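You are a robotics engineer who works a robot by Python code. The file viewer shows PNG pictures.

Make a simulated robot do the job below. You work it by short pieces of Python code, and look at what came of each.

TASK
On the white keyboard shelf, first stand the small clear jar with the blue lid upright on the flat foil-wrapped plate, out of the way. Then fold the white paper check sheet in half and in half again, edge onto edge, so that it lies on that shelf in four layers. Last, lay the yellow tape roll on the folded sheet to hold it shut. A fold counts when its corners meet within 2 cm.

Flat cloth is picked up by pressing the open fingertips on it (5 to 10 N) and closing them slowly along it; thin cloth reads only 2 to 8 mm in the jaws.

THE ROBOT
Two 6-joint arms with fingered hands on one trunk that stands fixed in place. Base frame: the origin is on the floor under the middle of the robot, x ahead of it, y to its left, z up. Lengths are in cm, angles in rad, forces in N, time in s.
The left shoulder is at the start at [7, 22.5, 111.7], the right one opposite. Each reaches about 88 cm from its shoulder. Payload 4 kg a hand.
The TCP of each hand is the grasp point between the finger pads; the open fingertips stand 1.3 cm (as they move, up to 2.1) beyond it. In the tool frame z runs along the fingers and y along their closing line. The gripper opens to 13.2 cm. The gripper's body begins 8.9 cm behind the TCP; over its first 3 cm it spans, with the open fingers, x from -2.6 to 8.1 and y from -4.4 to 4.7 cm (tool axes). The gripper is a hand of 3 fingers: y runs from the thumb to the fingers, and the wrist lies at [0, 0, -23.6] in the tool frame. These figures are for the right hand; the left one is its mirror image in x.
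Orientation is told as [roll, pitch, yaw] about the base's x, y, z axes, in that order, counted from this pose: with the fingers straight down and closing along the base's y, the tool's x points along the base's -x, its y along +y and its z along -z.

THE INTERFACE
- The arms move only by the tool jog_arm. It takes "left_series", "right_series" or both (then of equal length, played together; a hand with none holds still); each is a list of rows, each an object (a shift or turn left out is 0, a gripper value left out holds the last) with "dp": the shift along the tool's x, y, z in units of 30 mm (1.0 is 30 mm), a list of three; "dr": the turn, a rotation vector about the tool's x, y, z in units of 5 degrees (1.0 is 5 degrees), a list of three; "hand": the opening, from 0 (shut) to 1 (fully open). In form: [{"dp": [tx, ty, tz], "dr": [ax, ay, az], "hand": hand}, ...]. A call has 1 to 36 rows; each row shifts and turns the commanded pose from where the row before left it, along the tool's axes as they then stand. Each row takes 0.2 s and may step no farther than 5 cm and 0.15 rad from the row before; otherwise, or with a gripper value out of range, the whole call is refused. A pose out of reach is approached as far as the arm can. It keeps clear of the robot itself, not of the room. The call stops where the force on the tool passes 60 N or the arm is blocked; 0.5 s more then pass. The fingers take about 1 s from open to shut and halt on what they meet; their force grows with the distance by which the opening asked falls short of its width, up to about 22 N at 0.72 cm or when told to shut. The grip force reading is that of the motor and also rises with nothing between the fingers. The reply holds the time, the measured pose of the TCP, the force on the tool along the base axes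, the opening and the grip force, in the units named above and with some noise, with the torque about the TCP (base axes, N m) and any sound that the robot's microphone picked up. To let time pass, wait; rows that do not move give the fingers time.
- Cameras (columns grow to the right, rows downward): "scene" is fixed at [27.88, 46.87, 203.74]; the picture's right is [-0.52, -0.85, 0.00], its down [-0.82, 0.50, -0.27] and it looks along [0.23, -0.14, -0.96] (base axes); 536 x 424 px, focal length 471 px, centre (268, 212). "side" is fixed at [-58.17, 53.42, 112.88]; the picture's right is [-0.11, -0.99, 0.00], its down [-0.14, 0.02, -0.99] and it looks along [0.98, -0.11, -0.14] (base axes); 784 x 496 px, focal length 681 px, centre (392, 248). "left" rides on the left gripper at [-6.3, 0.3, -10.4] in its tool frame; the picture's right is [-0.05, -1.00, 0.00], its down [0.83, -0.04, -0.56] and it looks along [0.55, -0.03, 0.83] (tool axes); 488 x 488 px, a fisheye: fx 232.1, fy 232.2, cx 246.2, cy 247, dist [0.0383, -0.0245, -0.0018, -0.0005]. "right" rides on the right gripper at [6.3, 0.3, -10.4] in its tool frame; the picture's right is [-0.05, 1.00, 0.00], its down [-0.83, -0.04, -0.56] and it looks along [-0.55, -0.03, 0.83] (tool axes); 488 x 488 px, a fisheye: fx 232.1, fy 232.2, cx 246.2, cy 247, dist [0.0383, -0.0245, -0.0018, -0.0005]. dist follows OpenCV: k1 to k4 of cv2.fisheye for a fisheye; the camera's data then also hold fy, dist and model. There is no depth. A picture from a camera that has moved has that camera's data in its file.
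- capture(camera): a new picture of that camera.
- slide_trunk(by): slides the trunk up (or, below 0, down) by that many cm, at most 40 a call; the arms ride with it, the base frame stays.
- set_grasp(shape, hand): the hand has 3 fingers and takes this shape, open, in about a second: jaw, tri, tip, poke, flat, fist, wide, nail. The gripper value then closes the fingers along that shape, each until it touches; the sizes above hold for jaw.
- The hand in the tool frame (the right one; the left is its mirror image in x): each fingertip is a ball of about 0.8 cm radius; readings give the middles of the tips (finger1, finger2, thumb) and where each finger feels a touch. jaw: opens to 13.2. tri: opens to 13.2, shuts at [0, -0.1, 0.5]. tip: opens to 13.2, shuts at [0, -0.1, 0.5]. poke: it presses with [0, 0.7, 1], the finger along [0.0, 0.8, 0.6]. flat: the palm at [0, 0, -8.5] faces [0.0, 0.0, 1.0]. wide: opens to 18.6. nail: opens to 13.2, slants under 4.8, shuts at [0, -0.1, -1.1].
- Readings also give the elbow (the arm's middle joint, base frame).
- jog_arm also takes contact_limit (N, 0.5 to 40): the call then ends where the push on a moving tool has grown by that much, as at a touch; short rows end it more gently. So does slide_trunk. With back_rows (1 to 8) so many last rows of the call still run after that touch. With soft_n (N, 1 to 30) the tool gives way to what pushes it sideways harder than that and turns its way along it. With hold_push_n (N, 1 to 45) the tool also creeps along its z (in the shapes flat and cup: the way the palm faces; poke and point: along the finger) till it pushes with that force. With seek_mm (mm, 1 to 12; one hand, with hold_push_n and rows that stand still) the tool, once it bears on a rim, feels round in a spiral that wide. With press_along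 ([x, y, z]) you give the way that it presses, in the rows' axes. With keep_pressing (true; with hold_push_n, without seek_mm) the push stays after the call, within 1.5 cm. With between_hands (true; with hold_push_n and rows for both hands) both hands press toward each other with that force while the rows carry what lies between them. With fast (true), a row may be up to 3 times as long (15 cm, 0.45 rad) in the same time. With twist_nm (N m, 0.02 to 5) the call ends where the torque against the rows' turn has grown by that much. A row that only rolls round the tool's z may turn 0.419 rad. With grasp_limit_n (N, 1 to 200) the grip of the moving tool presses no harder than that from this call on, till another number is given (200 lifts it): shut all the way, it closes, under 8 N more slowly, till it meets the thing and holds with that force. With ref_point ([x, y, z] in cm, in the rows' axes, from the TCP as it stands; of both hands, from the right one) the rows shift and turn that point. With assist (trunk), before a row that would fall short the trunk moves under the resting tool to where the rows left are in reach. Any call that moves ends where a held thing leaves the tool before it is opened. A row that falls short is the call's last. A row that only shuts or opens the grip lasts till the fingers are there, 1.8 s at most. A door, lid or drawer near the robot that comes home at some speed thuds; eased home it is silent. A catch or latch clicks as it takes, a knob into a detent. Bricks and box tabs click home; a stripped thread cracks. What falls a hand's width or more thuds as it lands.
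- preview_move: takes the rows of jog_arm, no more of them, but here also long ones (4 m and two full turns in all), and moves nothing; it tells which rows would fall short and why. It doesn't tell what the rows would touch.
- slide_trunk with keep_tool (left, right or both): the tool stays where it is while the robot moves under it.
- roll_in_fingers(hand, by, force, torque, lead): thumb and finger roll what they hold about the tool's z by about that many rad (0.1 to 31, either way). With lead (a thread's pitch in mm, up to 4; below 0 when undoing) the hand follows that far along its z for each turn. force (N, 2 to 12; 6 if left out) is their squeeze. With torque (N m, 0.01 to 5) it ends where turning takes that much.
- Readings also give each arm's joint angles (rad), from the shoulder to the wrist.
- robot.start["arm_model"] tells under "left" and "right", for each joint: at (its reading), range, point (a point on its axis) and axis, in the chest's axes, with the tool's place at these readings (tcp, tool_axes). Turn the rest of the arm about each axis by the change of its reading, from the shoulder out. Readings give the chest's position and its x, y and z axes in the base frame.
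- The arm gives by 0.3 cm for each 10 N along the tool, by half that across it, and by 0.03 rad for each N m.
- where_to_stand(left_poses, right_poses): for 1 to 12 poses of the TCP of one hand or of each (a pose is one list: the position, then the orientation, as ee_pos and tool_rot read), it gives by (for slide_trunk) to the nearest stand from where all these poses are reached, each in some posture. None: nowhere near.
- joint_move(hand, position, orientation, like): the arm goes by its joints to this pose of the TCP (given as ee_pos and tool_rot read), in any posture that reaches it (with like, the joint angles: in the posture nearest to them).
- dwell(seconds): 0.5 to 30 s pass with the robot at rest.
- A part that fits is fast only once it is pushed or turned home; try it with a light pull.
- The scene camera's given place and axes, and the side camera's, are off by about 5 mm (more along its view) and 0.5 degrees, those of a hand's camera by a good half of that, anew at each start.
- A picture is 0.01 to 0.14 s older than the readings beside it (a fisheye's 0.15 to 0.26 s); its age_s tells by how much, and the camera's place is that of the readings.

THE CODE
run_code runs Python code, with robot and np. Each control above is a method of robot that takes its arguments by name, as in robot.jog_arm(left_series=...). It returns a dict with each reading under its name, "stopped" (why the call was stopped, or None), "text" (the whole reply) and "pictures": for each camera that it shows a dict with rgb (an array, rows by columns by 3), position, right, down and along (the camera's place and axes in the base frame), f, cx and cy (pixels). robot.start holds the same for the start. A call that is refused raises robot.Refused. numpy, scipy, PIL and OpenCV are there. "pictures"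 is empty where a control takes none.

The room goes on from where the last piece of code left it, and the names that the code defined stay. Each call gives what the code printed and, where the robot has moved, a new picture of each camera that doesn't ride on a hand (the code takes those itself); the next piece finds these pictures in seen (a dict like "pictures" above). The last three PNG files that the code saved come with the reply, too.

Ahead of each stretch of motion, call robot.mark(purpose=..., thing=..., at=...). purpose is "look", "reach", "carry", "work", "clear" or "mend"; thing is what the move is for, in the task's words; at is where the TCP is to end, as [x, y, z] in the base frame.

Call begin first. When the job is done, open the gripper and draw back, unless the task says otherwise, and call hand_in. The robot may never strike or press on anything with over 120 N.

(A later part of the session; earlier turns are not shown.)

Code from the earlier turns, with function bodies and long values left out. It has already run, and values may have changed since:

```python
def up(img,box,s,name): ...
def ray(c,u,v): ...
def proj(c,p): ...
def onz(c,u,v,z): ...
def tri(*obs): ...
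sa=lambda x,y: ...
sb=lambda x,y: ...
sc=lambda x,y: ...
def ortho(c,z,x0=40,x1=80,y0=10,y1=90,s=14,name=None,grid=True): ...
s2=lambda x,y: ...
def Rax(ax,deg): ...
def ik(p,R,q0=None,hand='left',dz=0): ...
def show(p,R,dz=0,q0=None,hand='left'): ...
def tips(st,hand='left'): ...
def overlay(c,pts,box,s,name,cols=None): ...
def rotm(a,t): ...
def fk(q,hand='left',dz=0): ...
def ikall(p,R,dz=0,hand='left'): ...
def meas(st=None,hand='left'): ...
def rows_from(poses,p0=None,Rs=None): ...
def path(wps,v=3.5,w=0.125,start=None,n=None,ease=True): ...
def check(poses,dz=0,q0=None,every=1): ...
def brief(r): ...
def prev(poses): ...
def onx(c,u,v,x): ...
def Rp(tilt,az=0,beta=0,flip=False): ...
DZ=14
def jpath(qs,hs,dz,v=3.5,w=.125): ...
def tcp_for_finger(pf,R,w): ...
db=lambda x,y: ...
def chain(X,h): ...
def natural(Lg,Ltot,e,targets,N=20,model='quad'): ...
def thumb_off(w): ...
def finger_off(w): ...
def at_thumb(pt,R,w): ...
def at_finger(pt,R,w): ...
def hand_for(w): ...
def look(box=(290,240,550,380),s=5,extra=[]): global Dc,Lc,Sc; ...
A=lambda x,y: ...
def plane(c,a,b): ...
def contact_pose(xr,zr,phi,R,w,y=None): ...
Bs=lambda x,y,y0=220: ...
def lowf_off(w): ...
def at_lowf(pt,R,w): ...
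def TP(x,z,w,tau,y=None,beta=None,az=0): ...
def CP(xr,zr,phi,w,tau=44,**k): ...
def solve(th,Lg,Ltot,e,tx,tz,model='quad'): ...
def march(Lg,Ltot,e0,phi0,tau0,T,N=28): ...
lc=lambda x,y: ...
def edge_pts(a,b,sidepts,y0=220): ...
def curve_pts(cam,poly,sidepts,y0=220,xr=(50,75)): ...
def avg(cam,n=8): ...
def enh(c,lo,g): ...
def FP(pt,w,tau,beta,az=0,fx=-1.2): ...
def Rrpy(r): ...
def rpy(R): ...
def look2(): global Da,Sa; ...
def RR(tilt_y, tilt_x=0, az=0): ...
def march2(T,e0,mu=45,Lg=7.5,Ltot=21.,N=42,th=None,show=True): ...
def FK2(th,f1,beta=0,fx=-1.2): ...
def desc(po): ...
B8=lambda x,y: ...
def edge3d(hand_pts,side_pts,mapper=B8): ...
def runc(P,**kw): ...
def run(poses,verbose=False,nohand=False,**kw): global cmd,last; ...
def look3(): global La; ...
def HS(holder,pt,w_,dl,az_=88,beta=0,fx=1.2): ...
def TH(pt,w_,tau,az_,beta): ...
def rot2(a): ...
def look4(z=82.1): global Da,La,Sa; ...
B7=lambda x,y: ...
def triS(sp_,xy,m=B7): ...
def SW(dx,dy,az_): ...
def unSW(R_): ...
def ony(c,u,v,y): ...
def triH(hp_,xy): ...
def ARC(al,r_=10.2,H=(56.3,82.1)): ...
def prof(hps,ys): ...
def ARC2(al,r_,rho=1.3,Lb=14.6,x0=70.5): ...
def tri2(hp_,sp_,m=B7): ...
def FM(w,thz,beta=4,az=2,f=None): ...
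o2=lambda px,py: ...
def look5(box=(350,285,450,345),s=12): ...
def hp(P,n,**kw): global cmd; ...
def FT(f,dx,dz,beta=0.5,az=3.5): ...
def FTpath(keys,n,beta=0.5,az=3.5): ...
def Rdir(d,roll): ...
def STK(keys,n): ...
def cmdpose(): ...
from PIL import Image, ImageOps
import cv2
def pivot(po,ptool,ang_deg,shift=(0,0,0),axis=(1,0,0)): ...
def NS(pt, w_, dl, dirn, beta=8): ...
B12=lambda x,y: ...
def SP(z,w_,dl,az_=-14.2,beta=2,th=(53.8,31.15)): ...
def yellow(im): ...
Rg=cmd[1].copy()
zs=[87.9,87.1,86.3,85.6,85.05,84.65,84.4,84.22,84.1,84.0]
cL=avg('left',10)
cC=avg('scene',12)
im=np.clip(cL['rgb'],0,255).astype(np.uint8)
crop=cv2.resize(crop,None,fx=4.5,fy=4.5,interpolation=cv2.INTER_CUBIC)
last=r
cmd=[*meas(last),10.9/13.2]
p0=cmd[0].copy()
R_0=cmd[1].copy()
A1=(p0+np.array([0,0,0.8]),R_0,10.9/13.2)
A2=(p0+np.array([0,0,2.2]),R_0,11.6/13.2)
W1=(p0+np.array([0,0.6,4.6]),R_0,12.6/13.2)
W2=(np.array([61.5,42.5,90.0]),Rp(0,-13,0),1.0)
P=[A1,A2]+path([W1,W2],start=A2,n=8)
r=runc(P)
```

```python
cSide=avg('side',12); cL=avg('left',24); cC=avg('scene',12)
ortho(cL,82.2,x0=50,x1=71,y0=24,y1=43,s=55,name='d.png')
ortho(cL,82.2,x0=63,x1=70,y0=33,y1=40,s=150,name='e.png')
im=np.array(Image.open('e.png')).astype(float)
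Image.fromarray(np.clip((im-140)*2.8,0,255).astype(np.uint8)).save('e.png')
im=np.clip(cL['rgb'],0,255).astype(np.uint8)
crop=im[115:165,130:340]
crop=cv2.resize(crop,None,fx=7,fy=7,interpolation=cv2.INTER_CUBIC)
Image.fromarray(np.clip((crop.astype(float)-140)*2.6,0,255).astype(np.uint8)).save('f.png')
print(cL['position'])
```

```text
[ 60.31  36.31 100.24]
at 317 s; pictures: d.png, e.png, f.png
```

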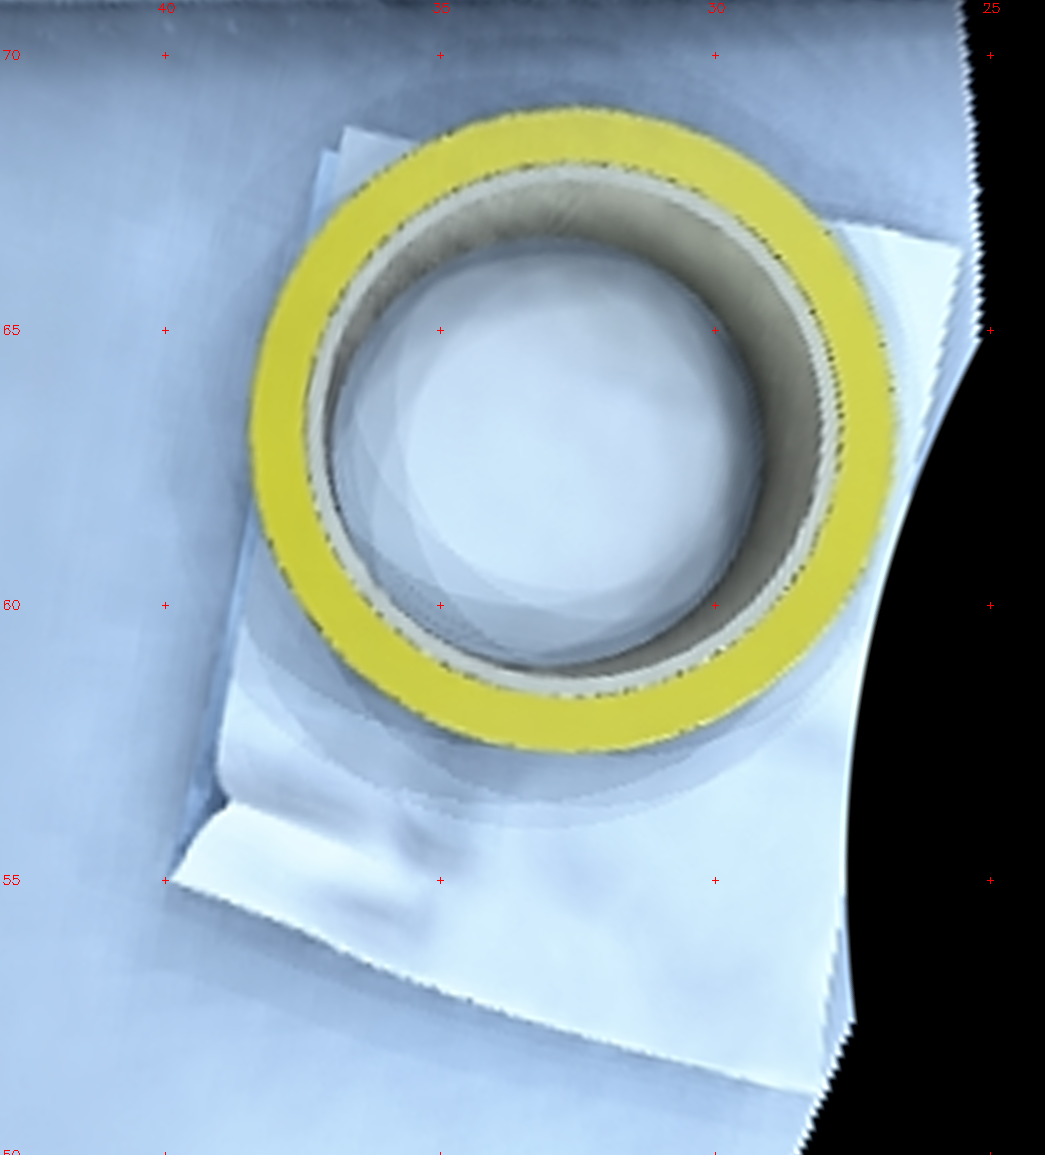

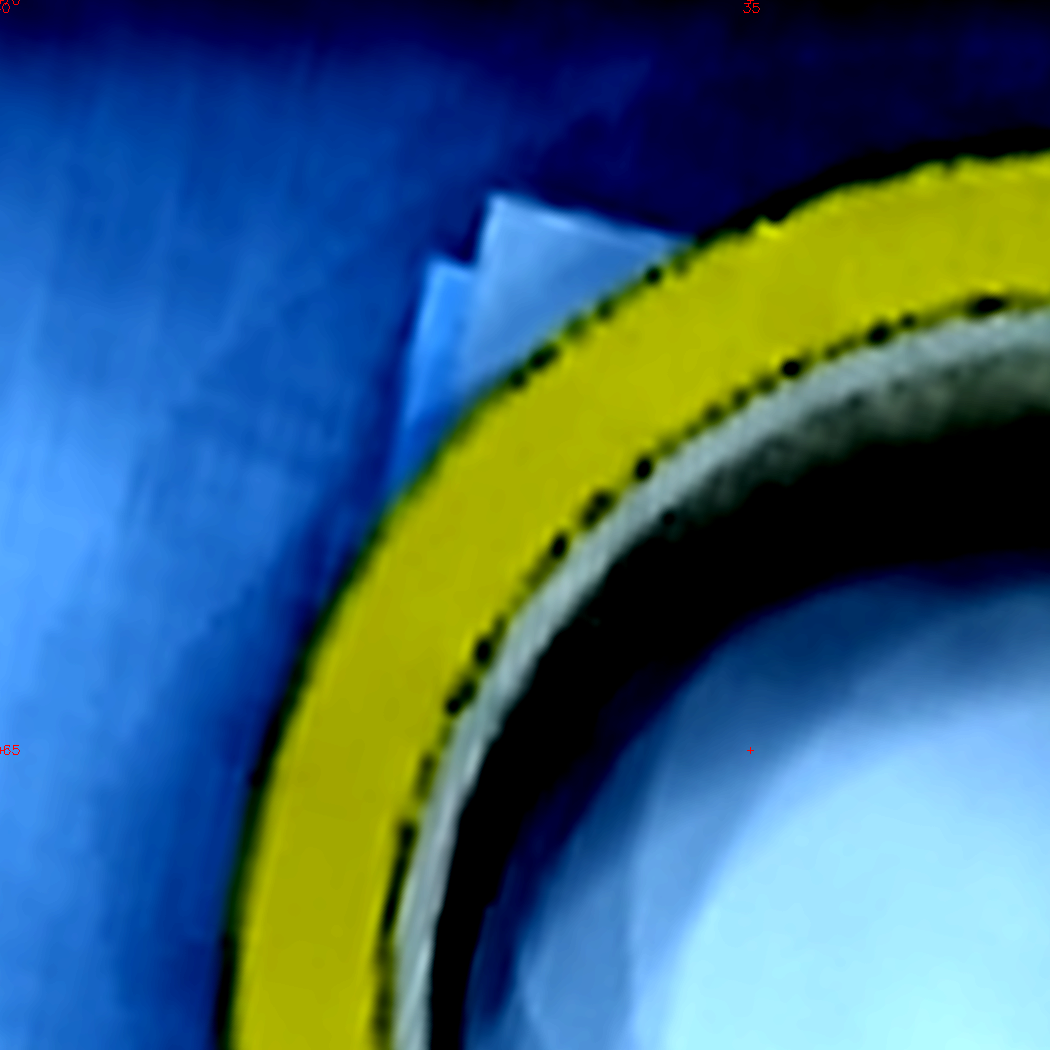

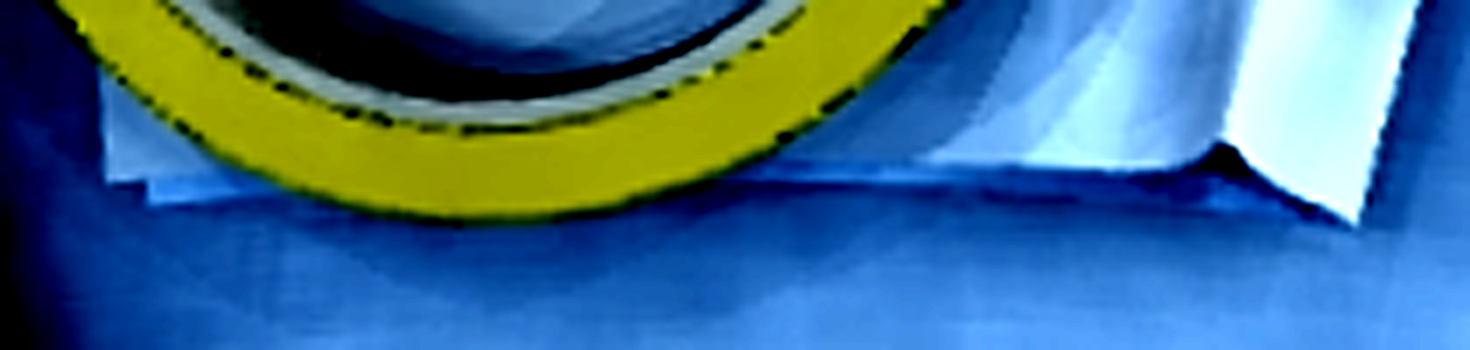

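```python
ring=[(254,160),(410,8),(565,150),(405,293),(300,45),(520,42),(520,248),(300,255)]
pp=np.array([onz(cL,u/2,v/2,84.7) for u,v in ring])
Am=np.c_[2*pp[:,0],2*pp[:,1],np.ones(len(pp))]; sol=np.linalg.lstsq(Am,(pp[:,:2]**2).sum(1),rcond=None)[0]
print('ring centre',sol[:2],'R',np.sqrt(sol[2]+sol[0]**2+sol[1]**2))
print('peak',tri2((611,271),(402,362),B12),'nose left',tri2((648,294),(326,510),B12))
print('ridge mid',tri2((618,225),(520,432),B12),'ridge end',tri2((622,190),(580,462),B12))
cmd=[*meas(last),cmd[2]]
AZ=-29.6; H=np.array([61.7,34.5])
Wh=FT(np.array([H[0],H[1],87.0]),4.9,1.75,beta=0.0,az=AZ)
W1=FT(np.array([64.0,37.5,88.8]),9.0,1.3,beta=0.0,az=-22)
P=path([W1,Wh],n=13)
for po in P[::2]: print(desc(po))
check(P+[FT(np.array([H[0],H[1],83.05]),4.9,1.75,beta=0.0,az=AZ)],DZ,every=3)
```

```text
ring centre [62.74 33.11] R 5.101187723170676
peak (array([57.04, 38.42, 85.23]), np.float64(0.09)) nose left (array([55.35, 39.64, 83.48]), np.float64(0.18))
ridge mid (array([56.42, 37.  , 84.32]), np.float64(0.14)) ridge end (array([56.03, 35.81, 83.94]), np.float64(0.22))
w 12.74 th [54.32 44.02 89.46] f1 [68.04 39.36 89.31] f2 [68.62 41.69 89.31] rpy [  -0.2   -0.1 -104. ]
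w 10.57 th [54.74 42.92 89.78] f1 [66.11 38.22 89.07] f2 [66.81 40.51 89.07] rpy [  -2.8    0.  -106.9]
w 8.41 th [55.27 41.61 90.01] f1 [64.29 37.03 88.88] f2 [65.12 39.28 88.88] rpy [  -5.9    0.1 -110.1]
w 6.69 th [55.96 40.28 90.13] f1 [63.1  35.94 88.69] f2 [64.04 38.15 88.69] rpy [  -9.2    0.1 -113.1]
w 5.21 th [56.63 38.93 89.83] f1 [62.17 34.94 88.19] f2 [63.21 37.11 88.19] rpy [ -12.9    0.2 -115.7]
w 4.01 th [57.19 37.61 89.18] f1 [61.42 33.98 87.46] f2 [62.56 36.1  87.46] rpy [ -16.5    0.1 -118.2]
w 3.50 th [57.44 36.92 88.75] f1 [61.11 33.46 87.  ] f2 [62.29 35.54 87.  ] rpy [ -18.5    0.  -119.6]
0 [61.4  42.26 89.81] q [ 1.99  0.43  1.17 -0.23 -0.78 -0.48] dq 0.03 e 0.00 elb [ 38.  36. 134.] wr [ 61.  42. 113.]
3 [60.35 40.47 89.86] q [ 1.99  0.38  1.19 -0.26 -0.83 -0.49] dq 0.02 e 0.00 elb [ 39.  34. 134.] wr [ 62.  40. 113.]
6 [59.89 38.61 89.82] q [ 1.96  0.31  1.16 -0.27 -0.91 -0.5 ] dq 0.03 e 0.00 elb [ 39.  32. 134.] wr [ 63.  37. 113.]
9 [59.77 36.82 89.09] q [ 1.89  0.23  1.07 -0.27 -1.01 -0.51] dq 0.03 e 0.00 elb [ 41.  30. 132.] wr [ 65.  34. 112.]
12 [59.75 35.61 88.26] q [ 1.83  0.18  0.99 -0.28 -1.09 -0.52] dq 0.01 e 0.00 elb [ 41.  28. 130.] wr [ 66.  32. 111.]
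13 [59.75 35.61 84.31] q [ 1.72  0.17  0.9  -0.26 -1.07 -0.53] dq 0.11 e 0.00 elb [ 42.  28. 127.] wr [ 66.  32. 107.]
at 317 s; pictures: none, as the robot has not moved
```

```python
look5((370,285,470,350),s=12)
print(cmd[0], cmd[2]); print(len(P))
```

```text
[61.55 42.49 89.8 ] 0.9999999999999999
13
at 317 s; pictures: c.png, a.png, b.png
```

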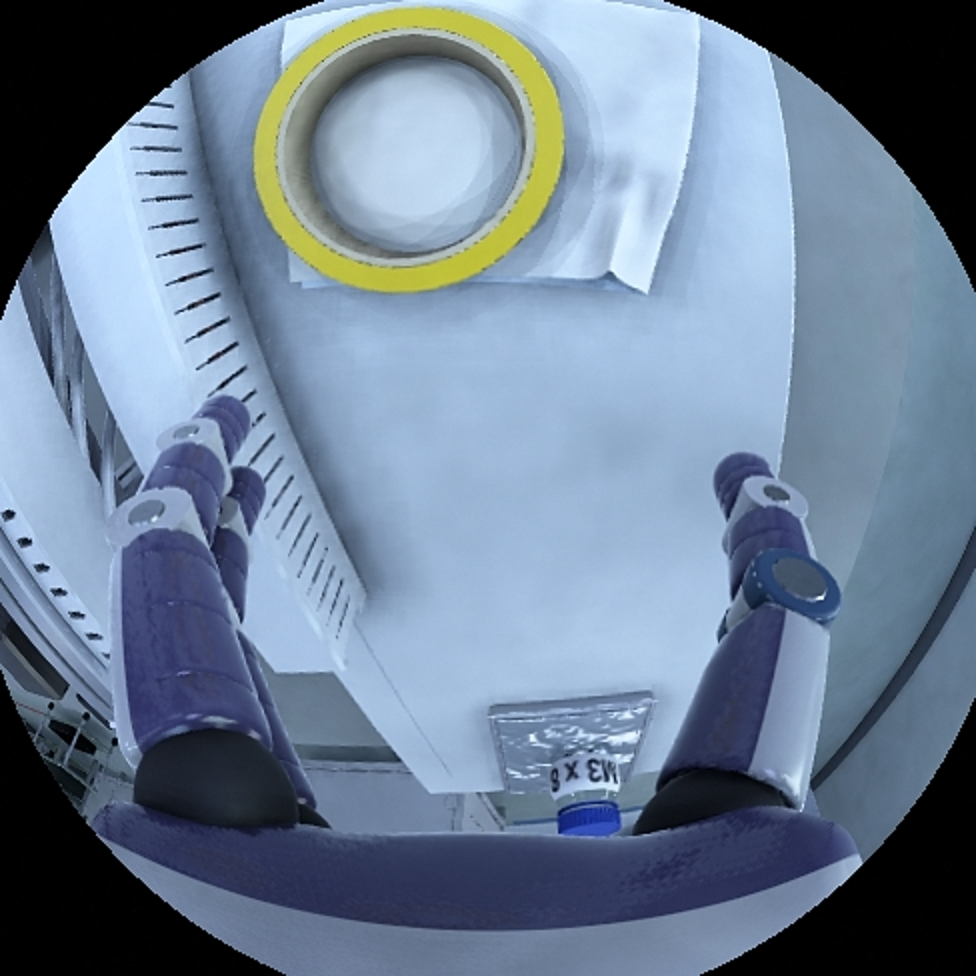

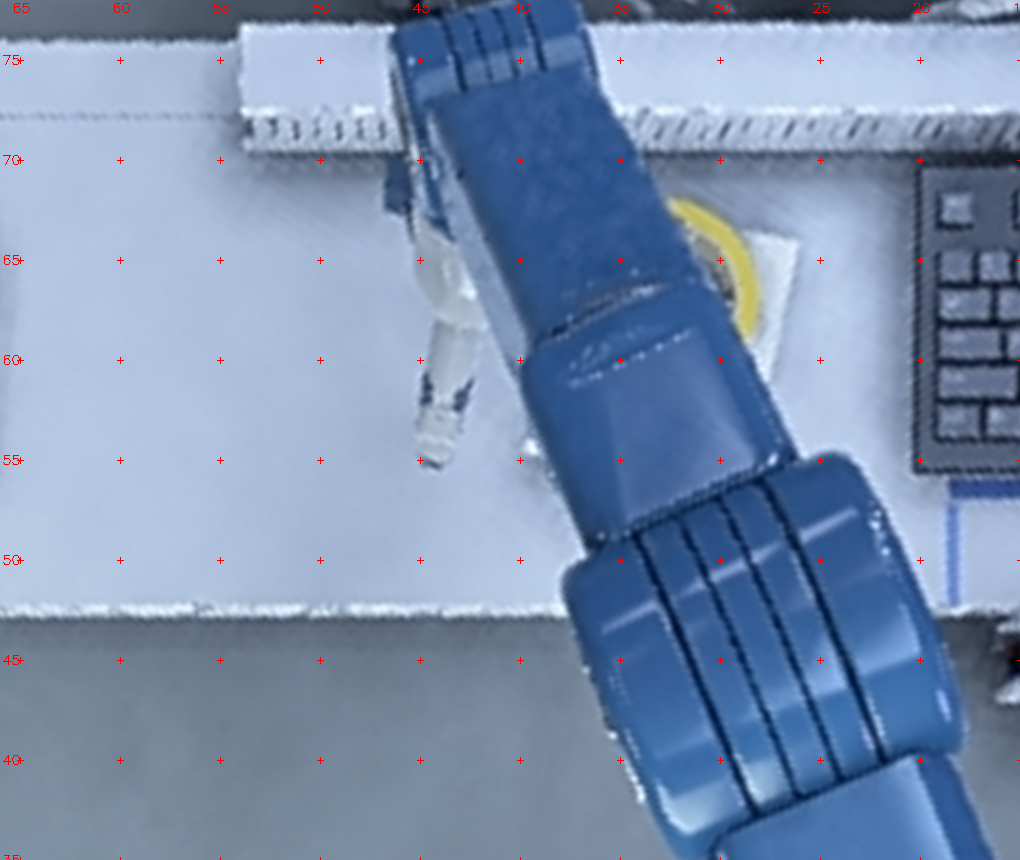

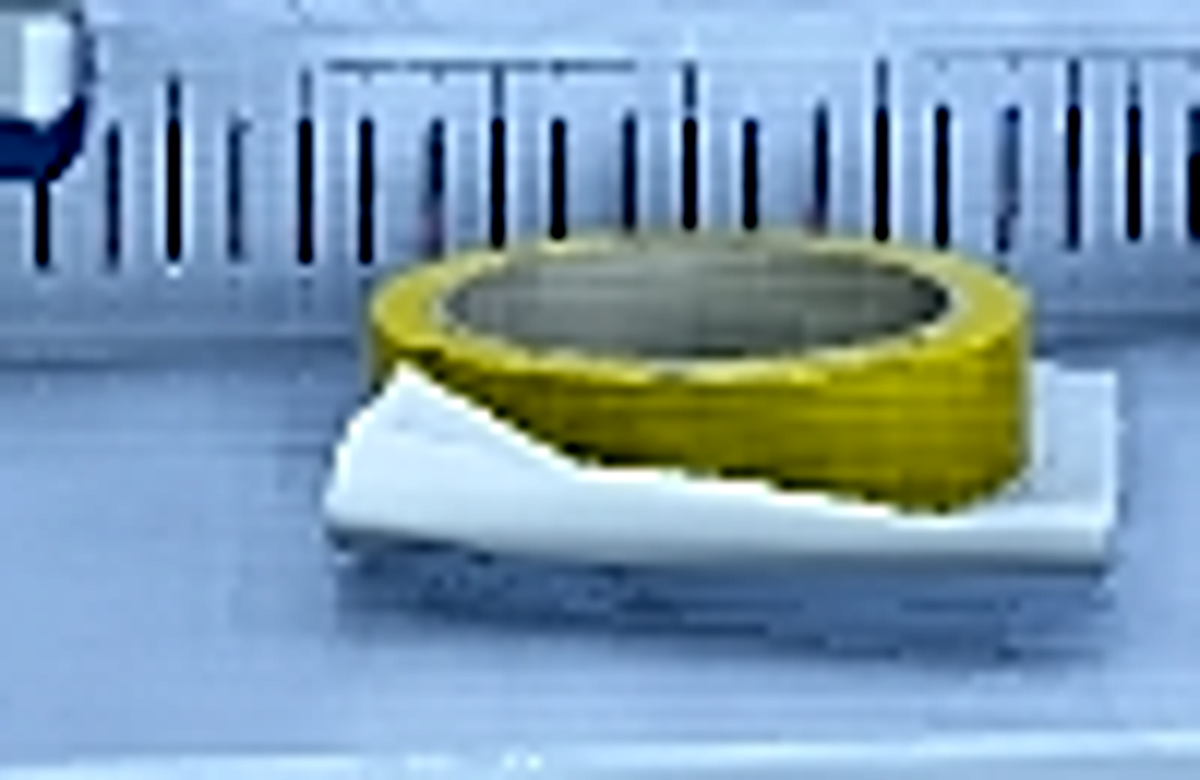

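```python
print([np.round(p[0],1).tolist() for p in P[::3]], np.round(P[-1][0],2), P[-1][2])
robot.mark(purpose="reach", thing="folded check sheet (raised end of the fold)", at=[float(v) for v in P[-1][0]])
r=runc(P,grasp_limit_n=8)
print(np.round(tips(last),2))
look5((370,285,470,350),s=12)
```

```text
[[61.4, 42.3, 89.8], [60.3, 40.5, 89.9], [59.9, 38.6, 89.8], [59.8, 36.8, 89.1], [59.7, 35.6, 88.3]] [59.75 35.61 88.26] 0.26538818648193013
t 320.0 stopped None pos [59.64, 35.62, 88.19] rot [-0.328, 0.002, -2.085] F [-0.3, 0.9, -0.2] w 3.52 grip 0.0 q [1.819, 0.178, 0.0, 0.965, -0.278, -1.103, -0.524]
[[60.88 33.55 86.93]
 [62.16 35.63 86.95]
 [57.58 36.79 88.65]]
at 320 s; pictures: scene, side, c.png, a.png, b.png
```

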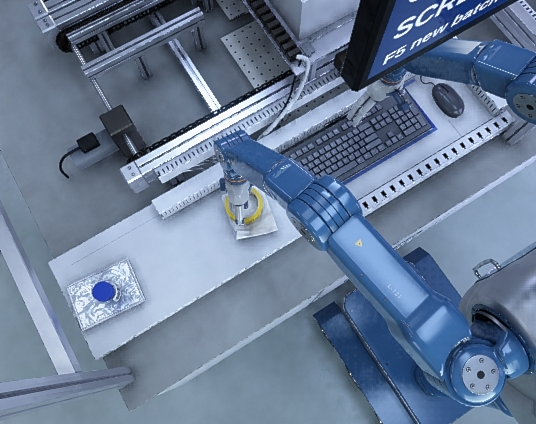

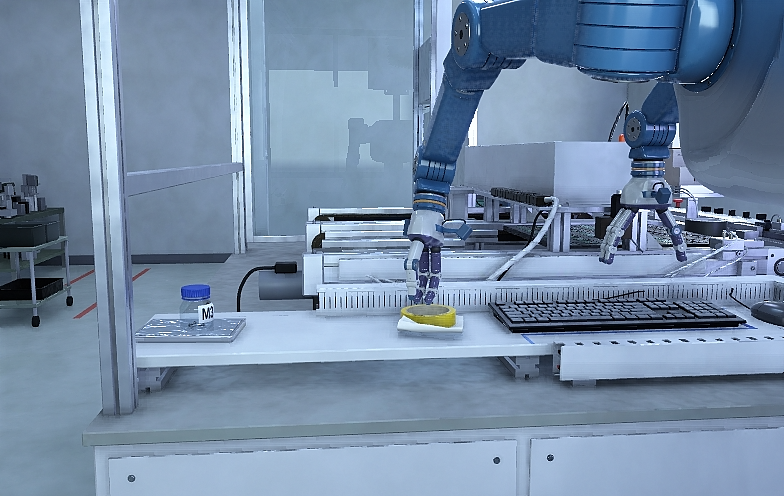

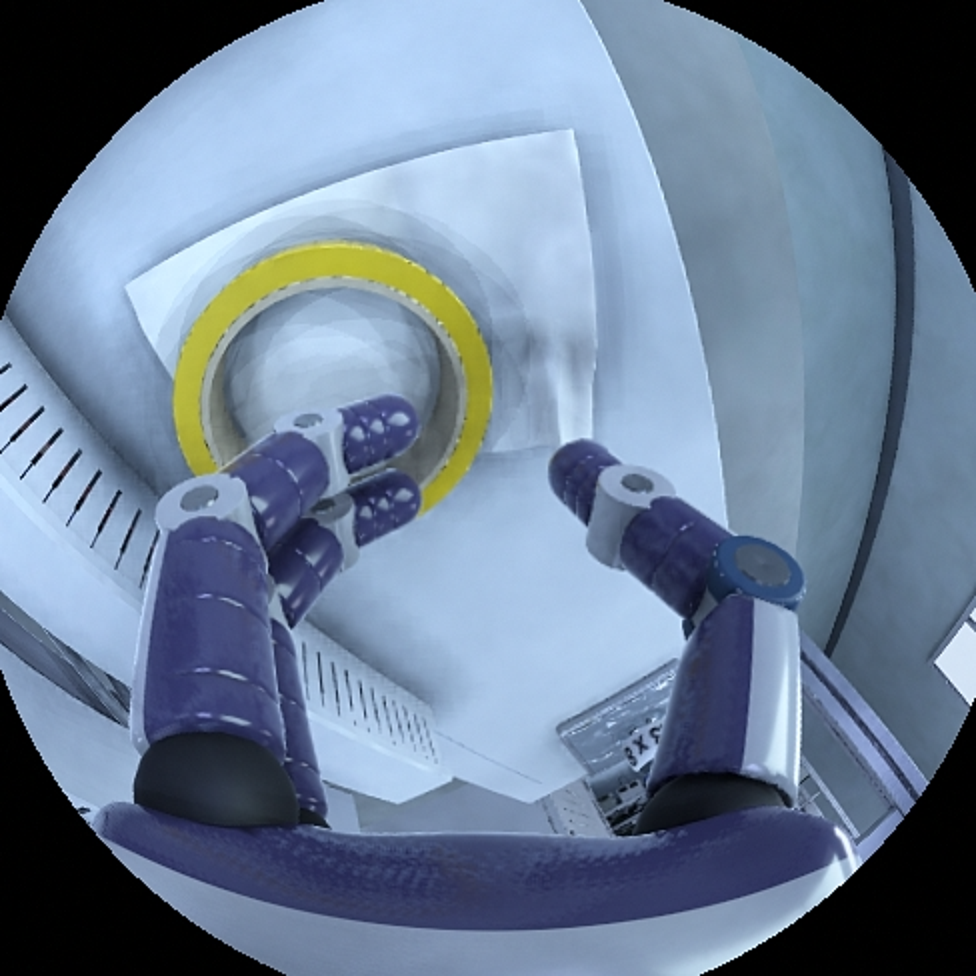

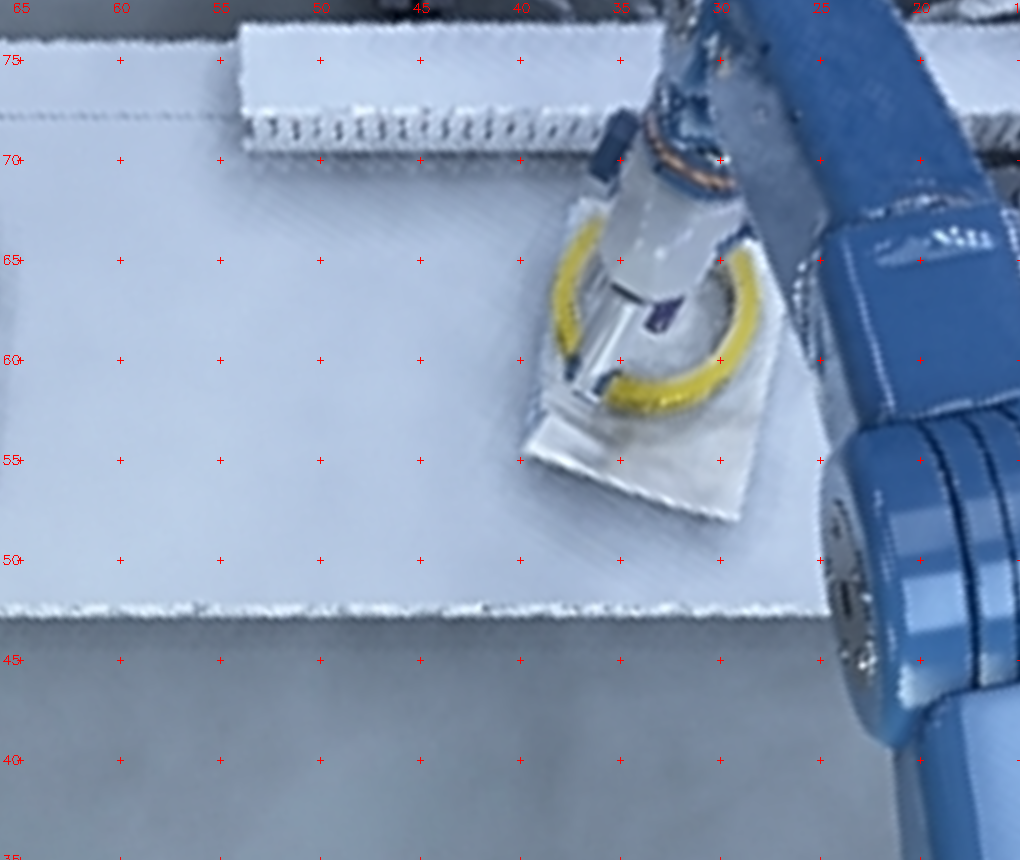

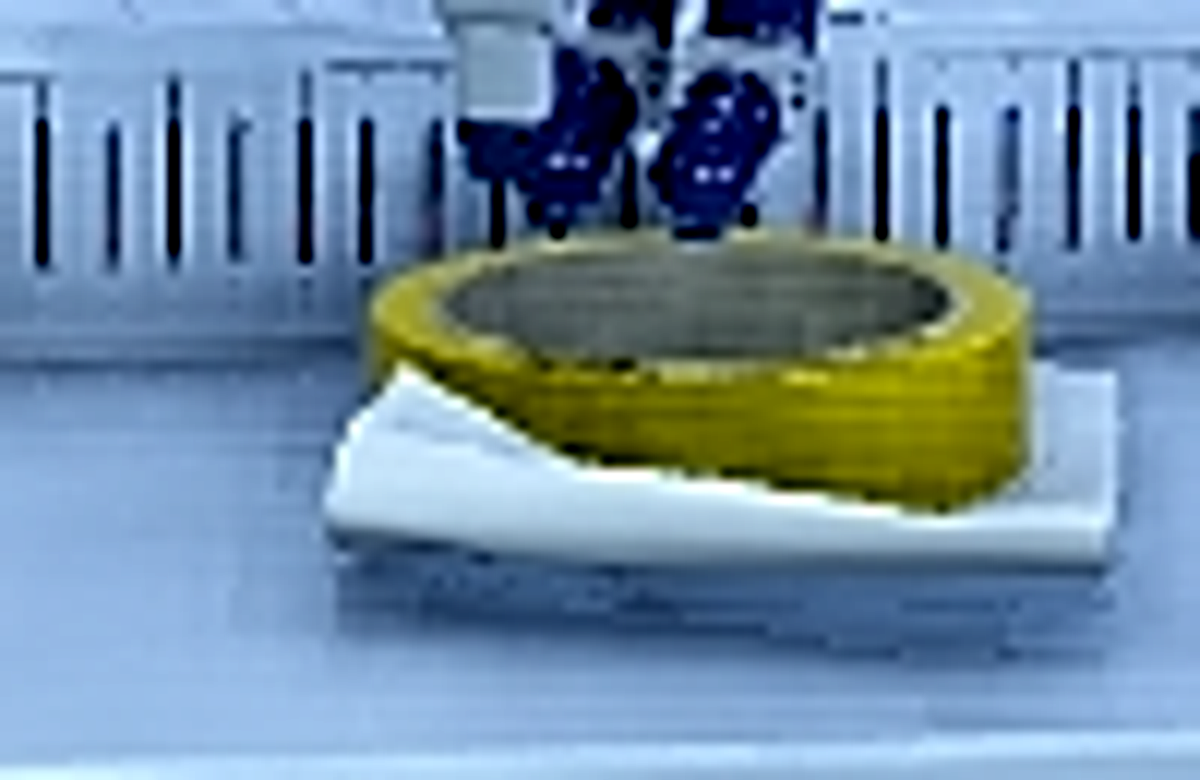

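```python
AZ=-29.6
H=np.array([61.75,34.45])
P=FTpath([(0,61.7,34.5,87.0,4.9,1.75),(0.5,H[0],H[1],84.6,5.2,1.8),(1,H[0],H[1],82.85,5.2,1.8)],10,beta=0,az=AZ)
robot.mark(purpose="reach", thing="folded check sheet (hold the flap through the roll's hole)", at=[float(v) for v in P[-1][0]])
r=runc(P,contact_limit=2.0,grasp_limit_n=8)
print(np.round(tips(last),2))
print(r['text'])
look5((370,285,470,350),s=12)
```

```text
t 322.8 stopped stopped in row 10 (left hand): the force on the tool changed by as much as was asked; the commanded pose now lies on the row's line, as far along as the tool got pos [59.66, 35.71, 84.35] rot [-0.321, -0.002, -2.087] F [0.4, -0.4, 1.5] w 3.74 grip 0.1 q [1.71, 0.176, 0.0, 0.878, -0.251, -1.077, -0.538]
stopped in row 10 (left hand): the force on the tool changed by as much as was asked; the commanded pose now lies on the row's line, as far along as the tool got
[[61.12 33.42 83.12]
 [62.3  35.55 83.05]
 [57.23 37.07 84.94]]
time: 322.8
left_ee_pos: [59.66, 35.71, 84.35]
left_tool_rot: [-0.321, -0.002, -2.087]
left_force: [0.4, -0.4, 1.5]
left_moment: [0.01, 0.02, 0.0]
left_gripper_width: 3.74
left_grasp_force: 0.1
left_shape: jaw
left_fingertips: [[-1.27, 2.67, 0.41], [1.17, 2.66, 0.48], [-0.02, -2.83, 0.32]]
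left_joint angles: [1.71, 0.176, 0.0, 0.878, -0.251, -1.077, -0.538]
left_elbow: [38.72, 28.22, 127.2]
right_ee_pos: [64.26, -8.37, 93.86]
right_tool_rot: [-0.008, -0.001, -0.013]
right_force: [0.6, -0.2, 1.1]
right_moment: [0.06, 0.03, 0.05]
right_gripper_width: 13.2
right_grasp_force: 0.0
right_shape: jaw
right_fingertips: [[1.19, 7.37, 0.55], [-1.25, 7.39, 0.52], [-0.05, -7.51, 0.43]]
right_joint angles: [2.025, -0.302, 0.0, 1.131, 0.155, -0.866, -1.384]
right_elbow: [36.02, -12.98, 136.62]
left joints allow a turn about the tool's z of: [2.443, -3.491]
trunk travel left (down, up): [-79.1, 4.9]
chest position: [2.38, 0.08, 125.72]
chest axes: [[0.9998, 0.0, -0.0193], [0.0, 1.0, 0.0001], [0.0193, -0.0001, 0.9998]]
stopped in row 10 (left hand): the force on the tool changed by as much as was asked; the commanded pose now lies on the row's line, as far along as the tool got
at 323 s; pictures: scene, side, c.png, a.png, b.png
```

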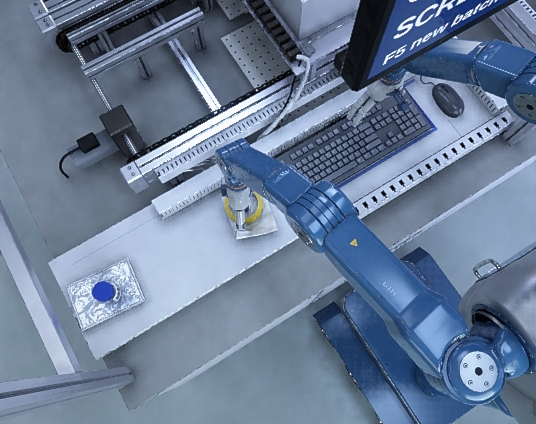

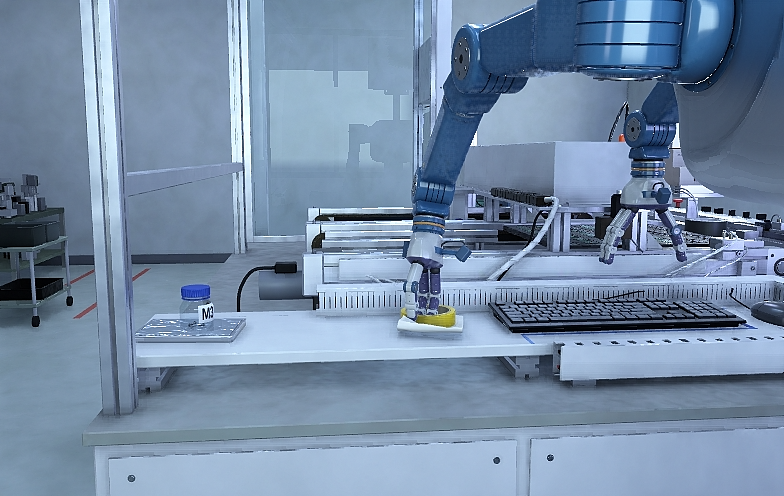

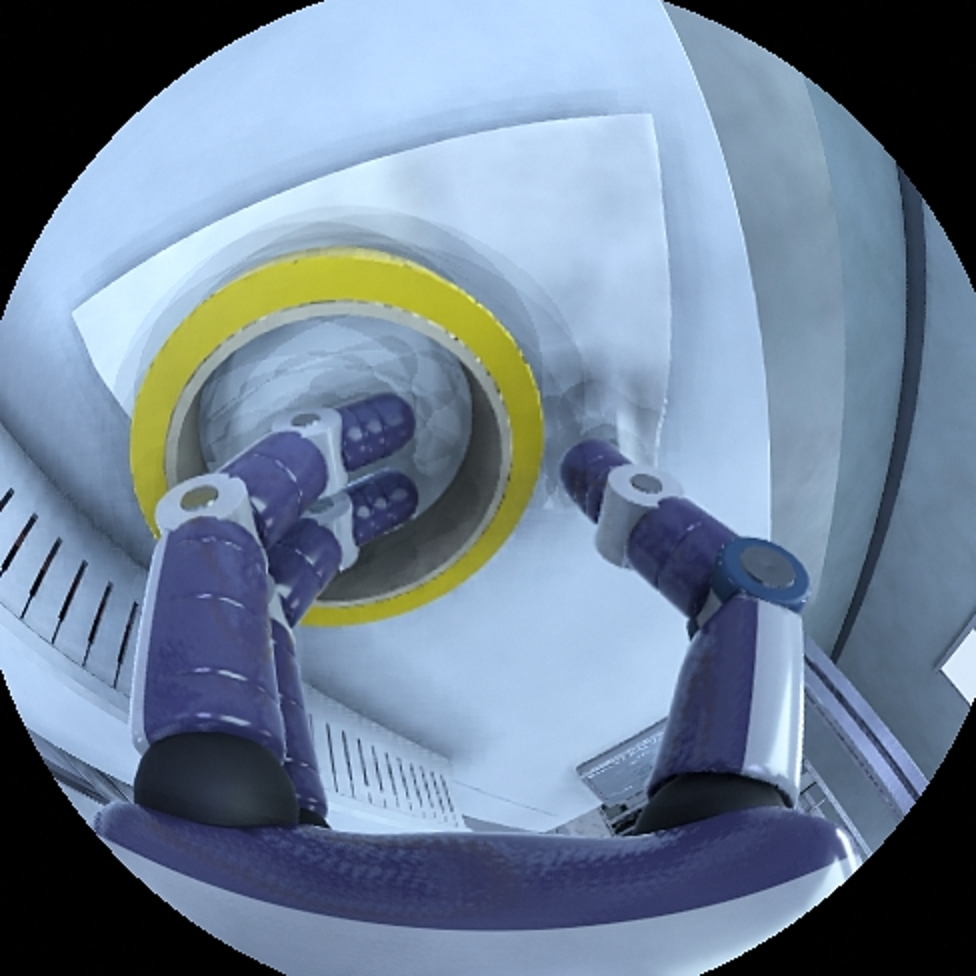

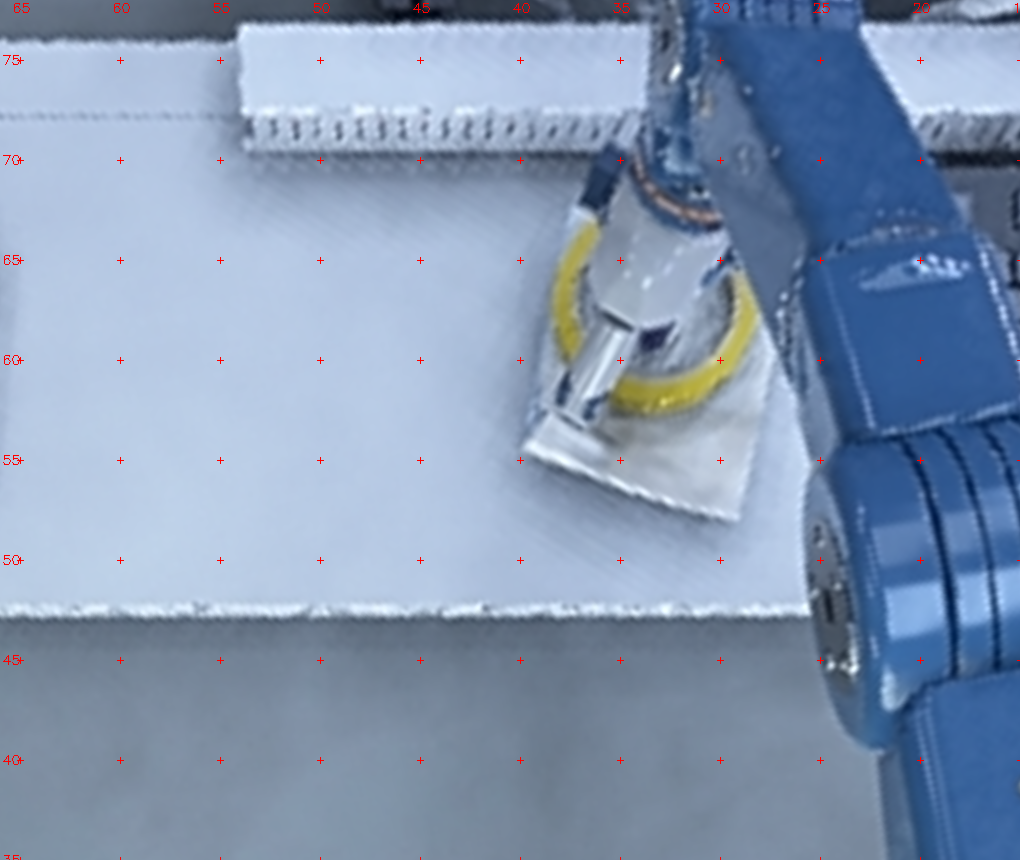

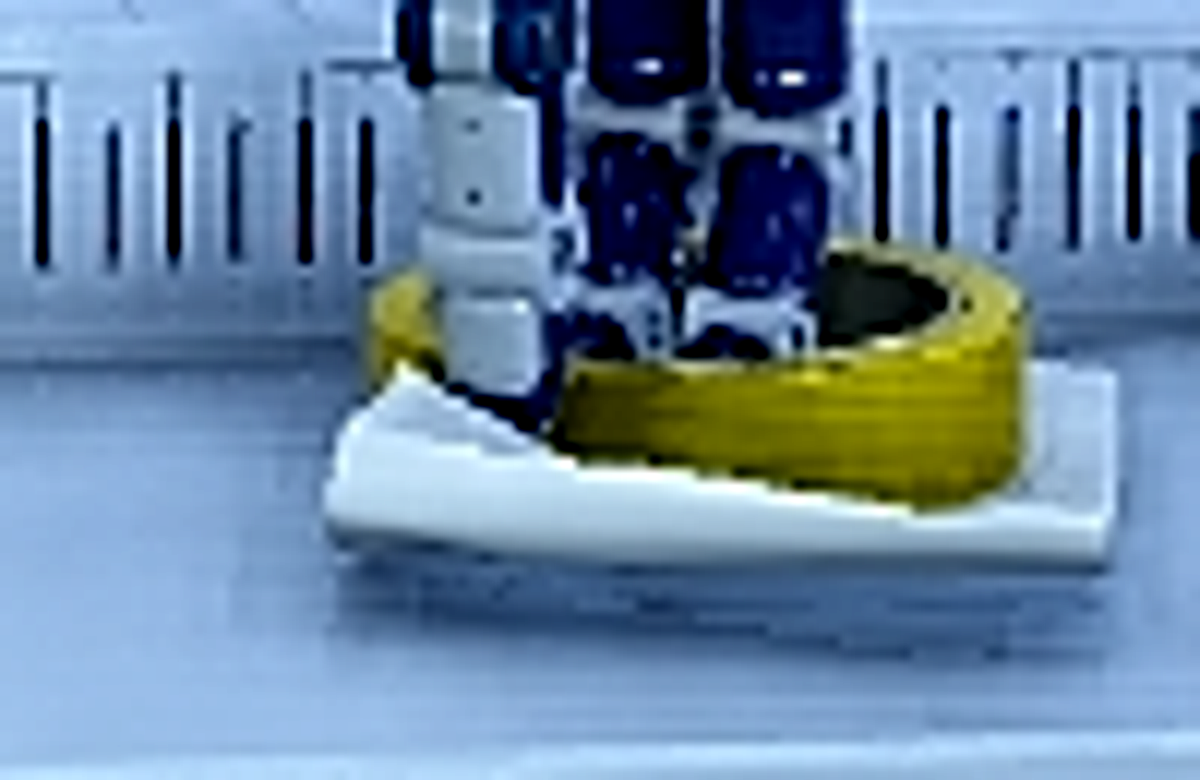

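```python
cRef=avg('left',4); stRef=last
w=np.hypot(5.2,1.8)-1.7
f0=cmd[0]+cmd[1]@np.array([0,w/2+.78,.48]); print(np.round(f0,2), cmd[2]*13.2, w)
P0=[FT(f0,5.2,1.8,beta=0,az=AZ)]*3
P1=FTpath([(0,*f0,5.2,1.8),(0.5,*f0,6.4,1.7),(1,*f0,7.5,1.45)],7,beta=0,az=AZ)
robot.mark(purpose="work", thing="folded check sheet (smooth the raised end of the fold)", at=[float(v) for v in P1[-1][0]])
r=hp(P0+P1,4.5)
print(np.round(tips(last),2))
look5((370,285,470,350),s=12)
```

```text
[61.74 34.53 83.05] 3.8027265968790425 3.802726596879042
t 325.3 stopped None pos [58.57, 36.39, 84.09] rot [-0.162, 0.009, -2.085] F [0.4, -0.2, 7.6] w 6.2 grip 7.3 q [1.848, 0.251, 0.0, 1.164, -0.257, -0.791, -0.559]
[[61.55 33.32 82.83]
 [62.7  35.46 82.93]
 [55.29 38.27 84.34]]
at 326 s; pictures: scene, side, c.png, a.png, b.png
```

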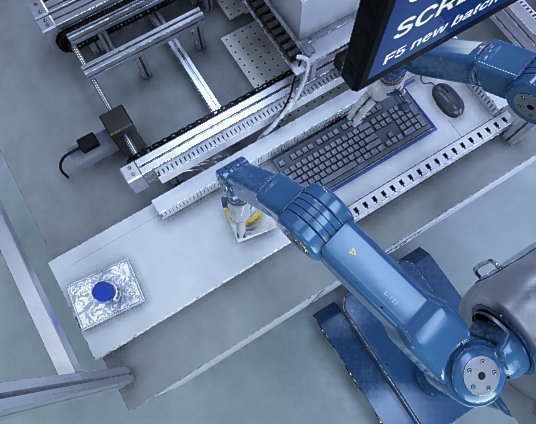

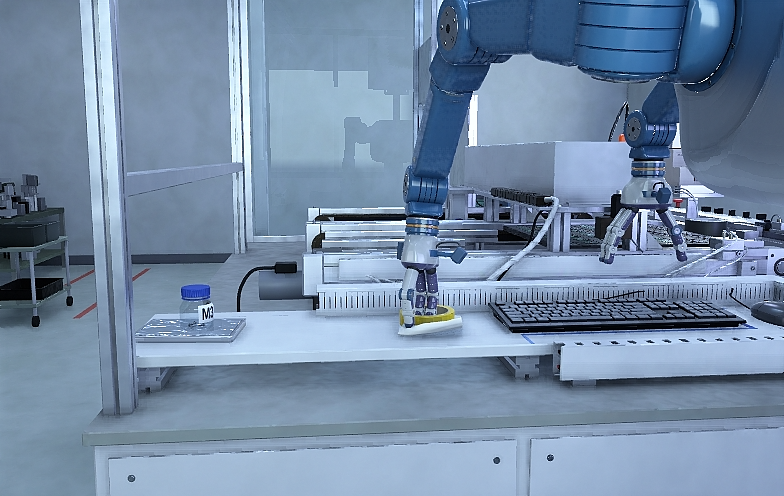

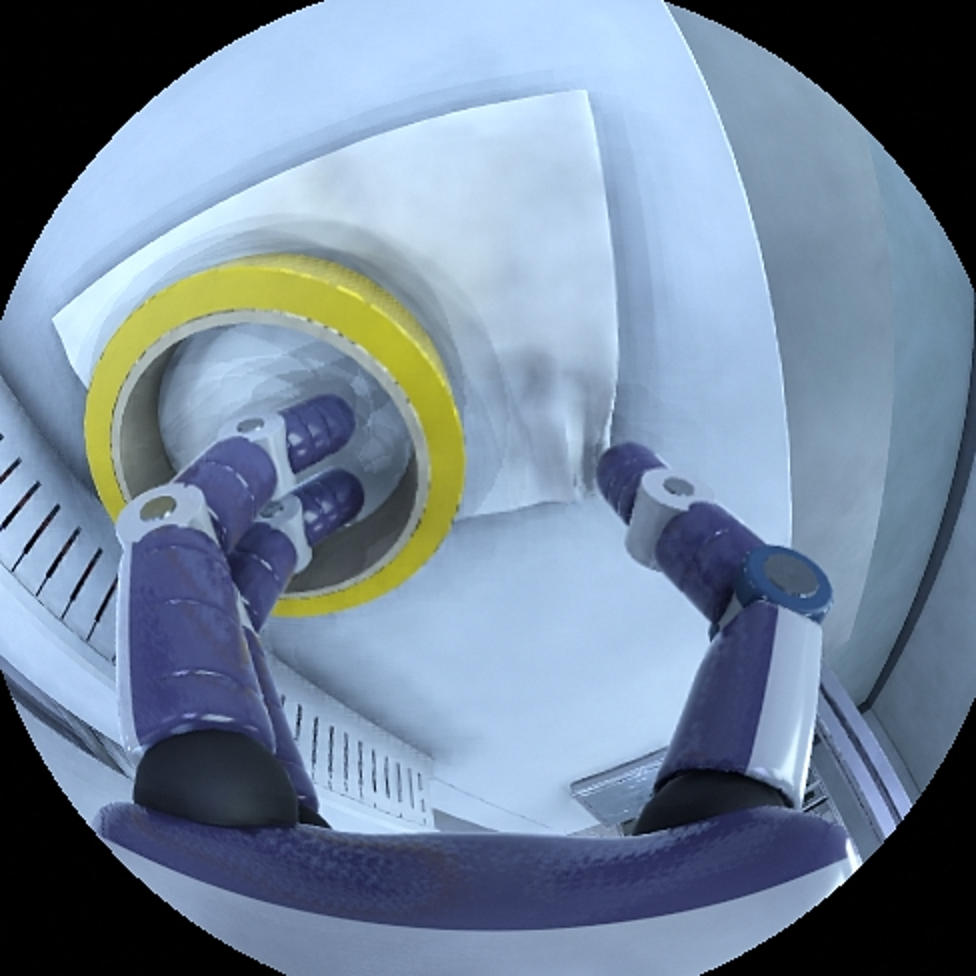

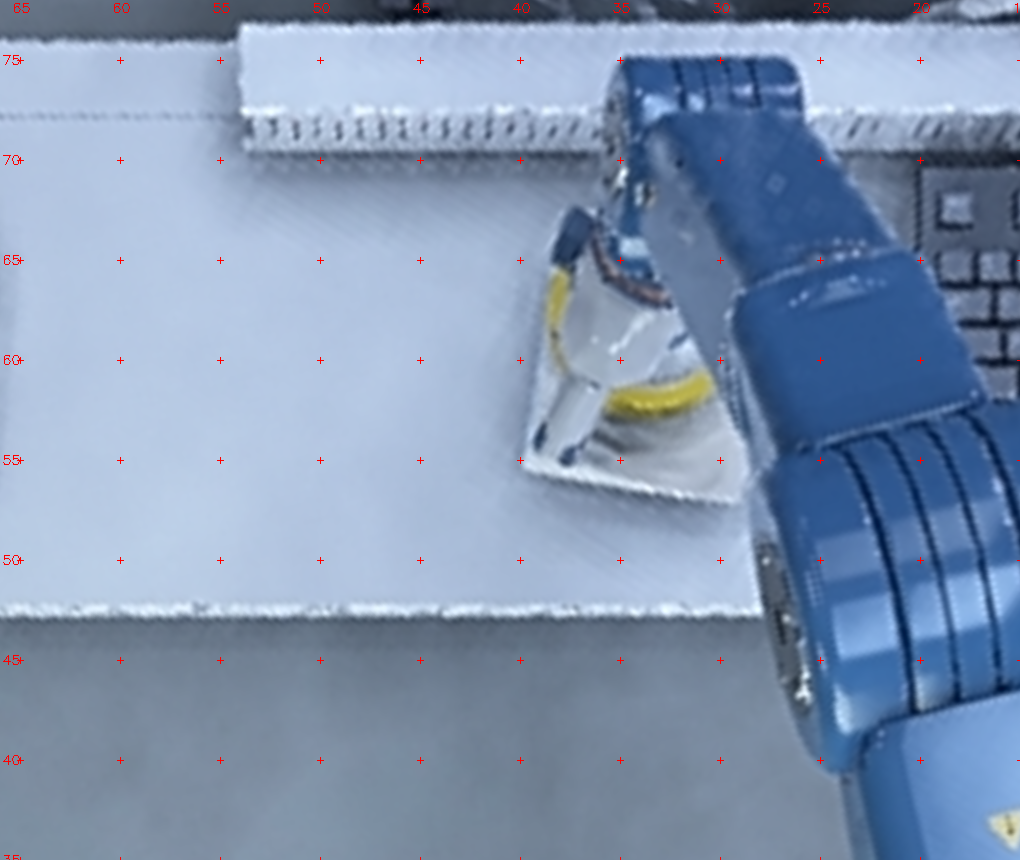

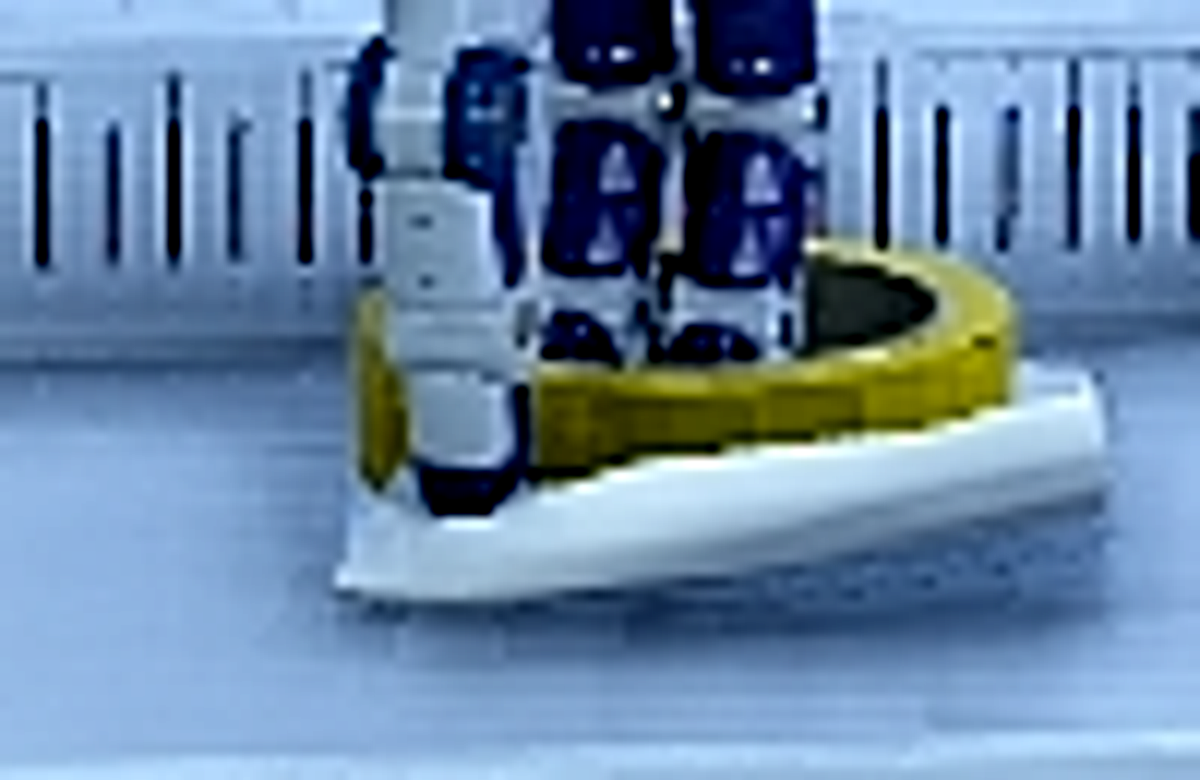

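```python
cNow=avg('left',4)
import PIL
def orth_img(c,z,**k):
    ortho(c,z,name='tmp.png',**k); return Image.open('tmp.png').copy()
a=orth_img(cRef,82.4,x0=49,x1=70,y0=23,y1=43,s=40); b=orth_img(cNow,82.4,x0=49,x1=70,y0=23,y1=43,s=40)
im=Image.new('RGB',(a.width*2,a.height)); im.paste(a,(0,0)); im.paste(b,(a.width,0)); im.save('a.png')
rgb=np.array(cNow['rgb']).astype(np.uint8)
Image.fromarray(rgb).crop((230,160,350,280)).resize((960,960),Image.BICUBIC).save('c.png')
```

```text
at 326 s; pictures: tmp.png, a.png, c.png
```

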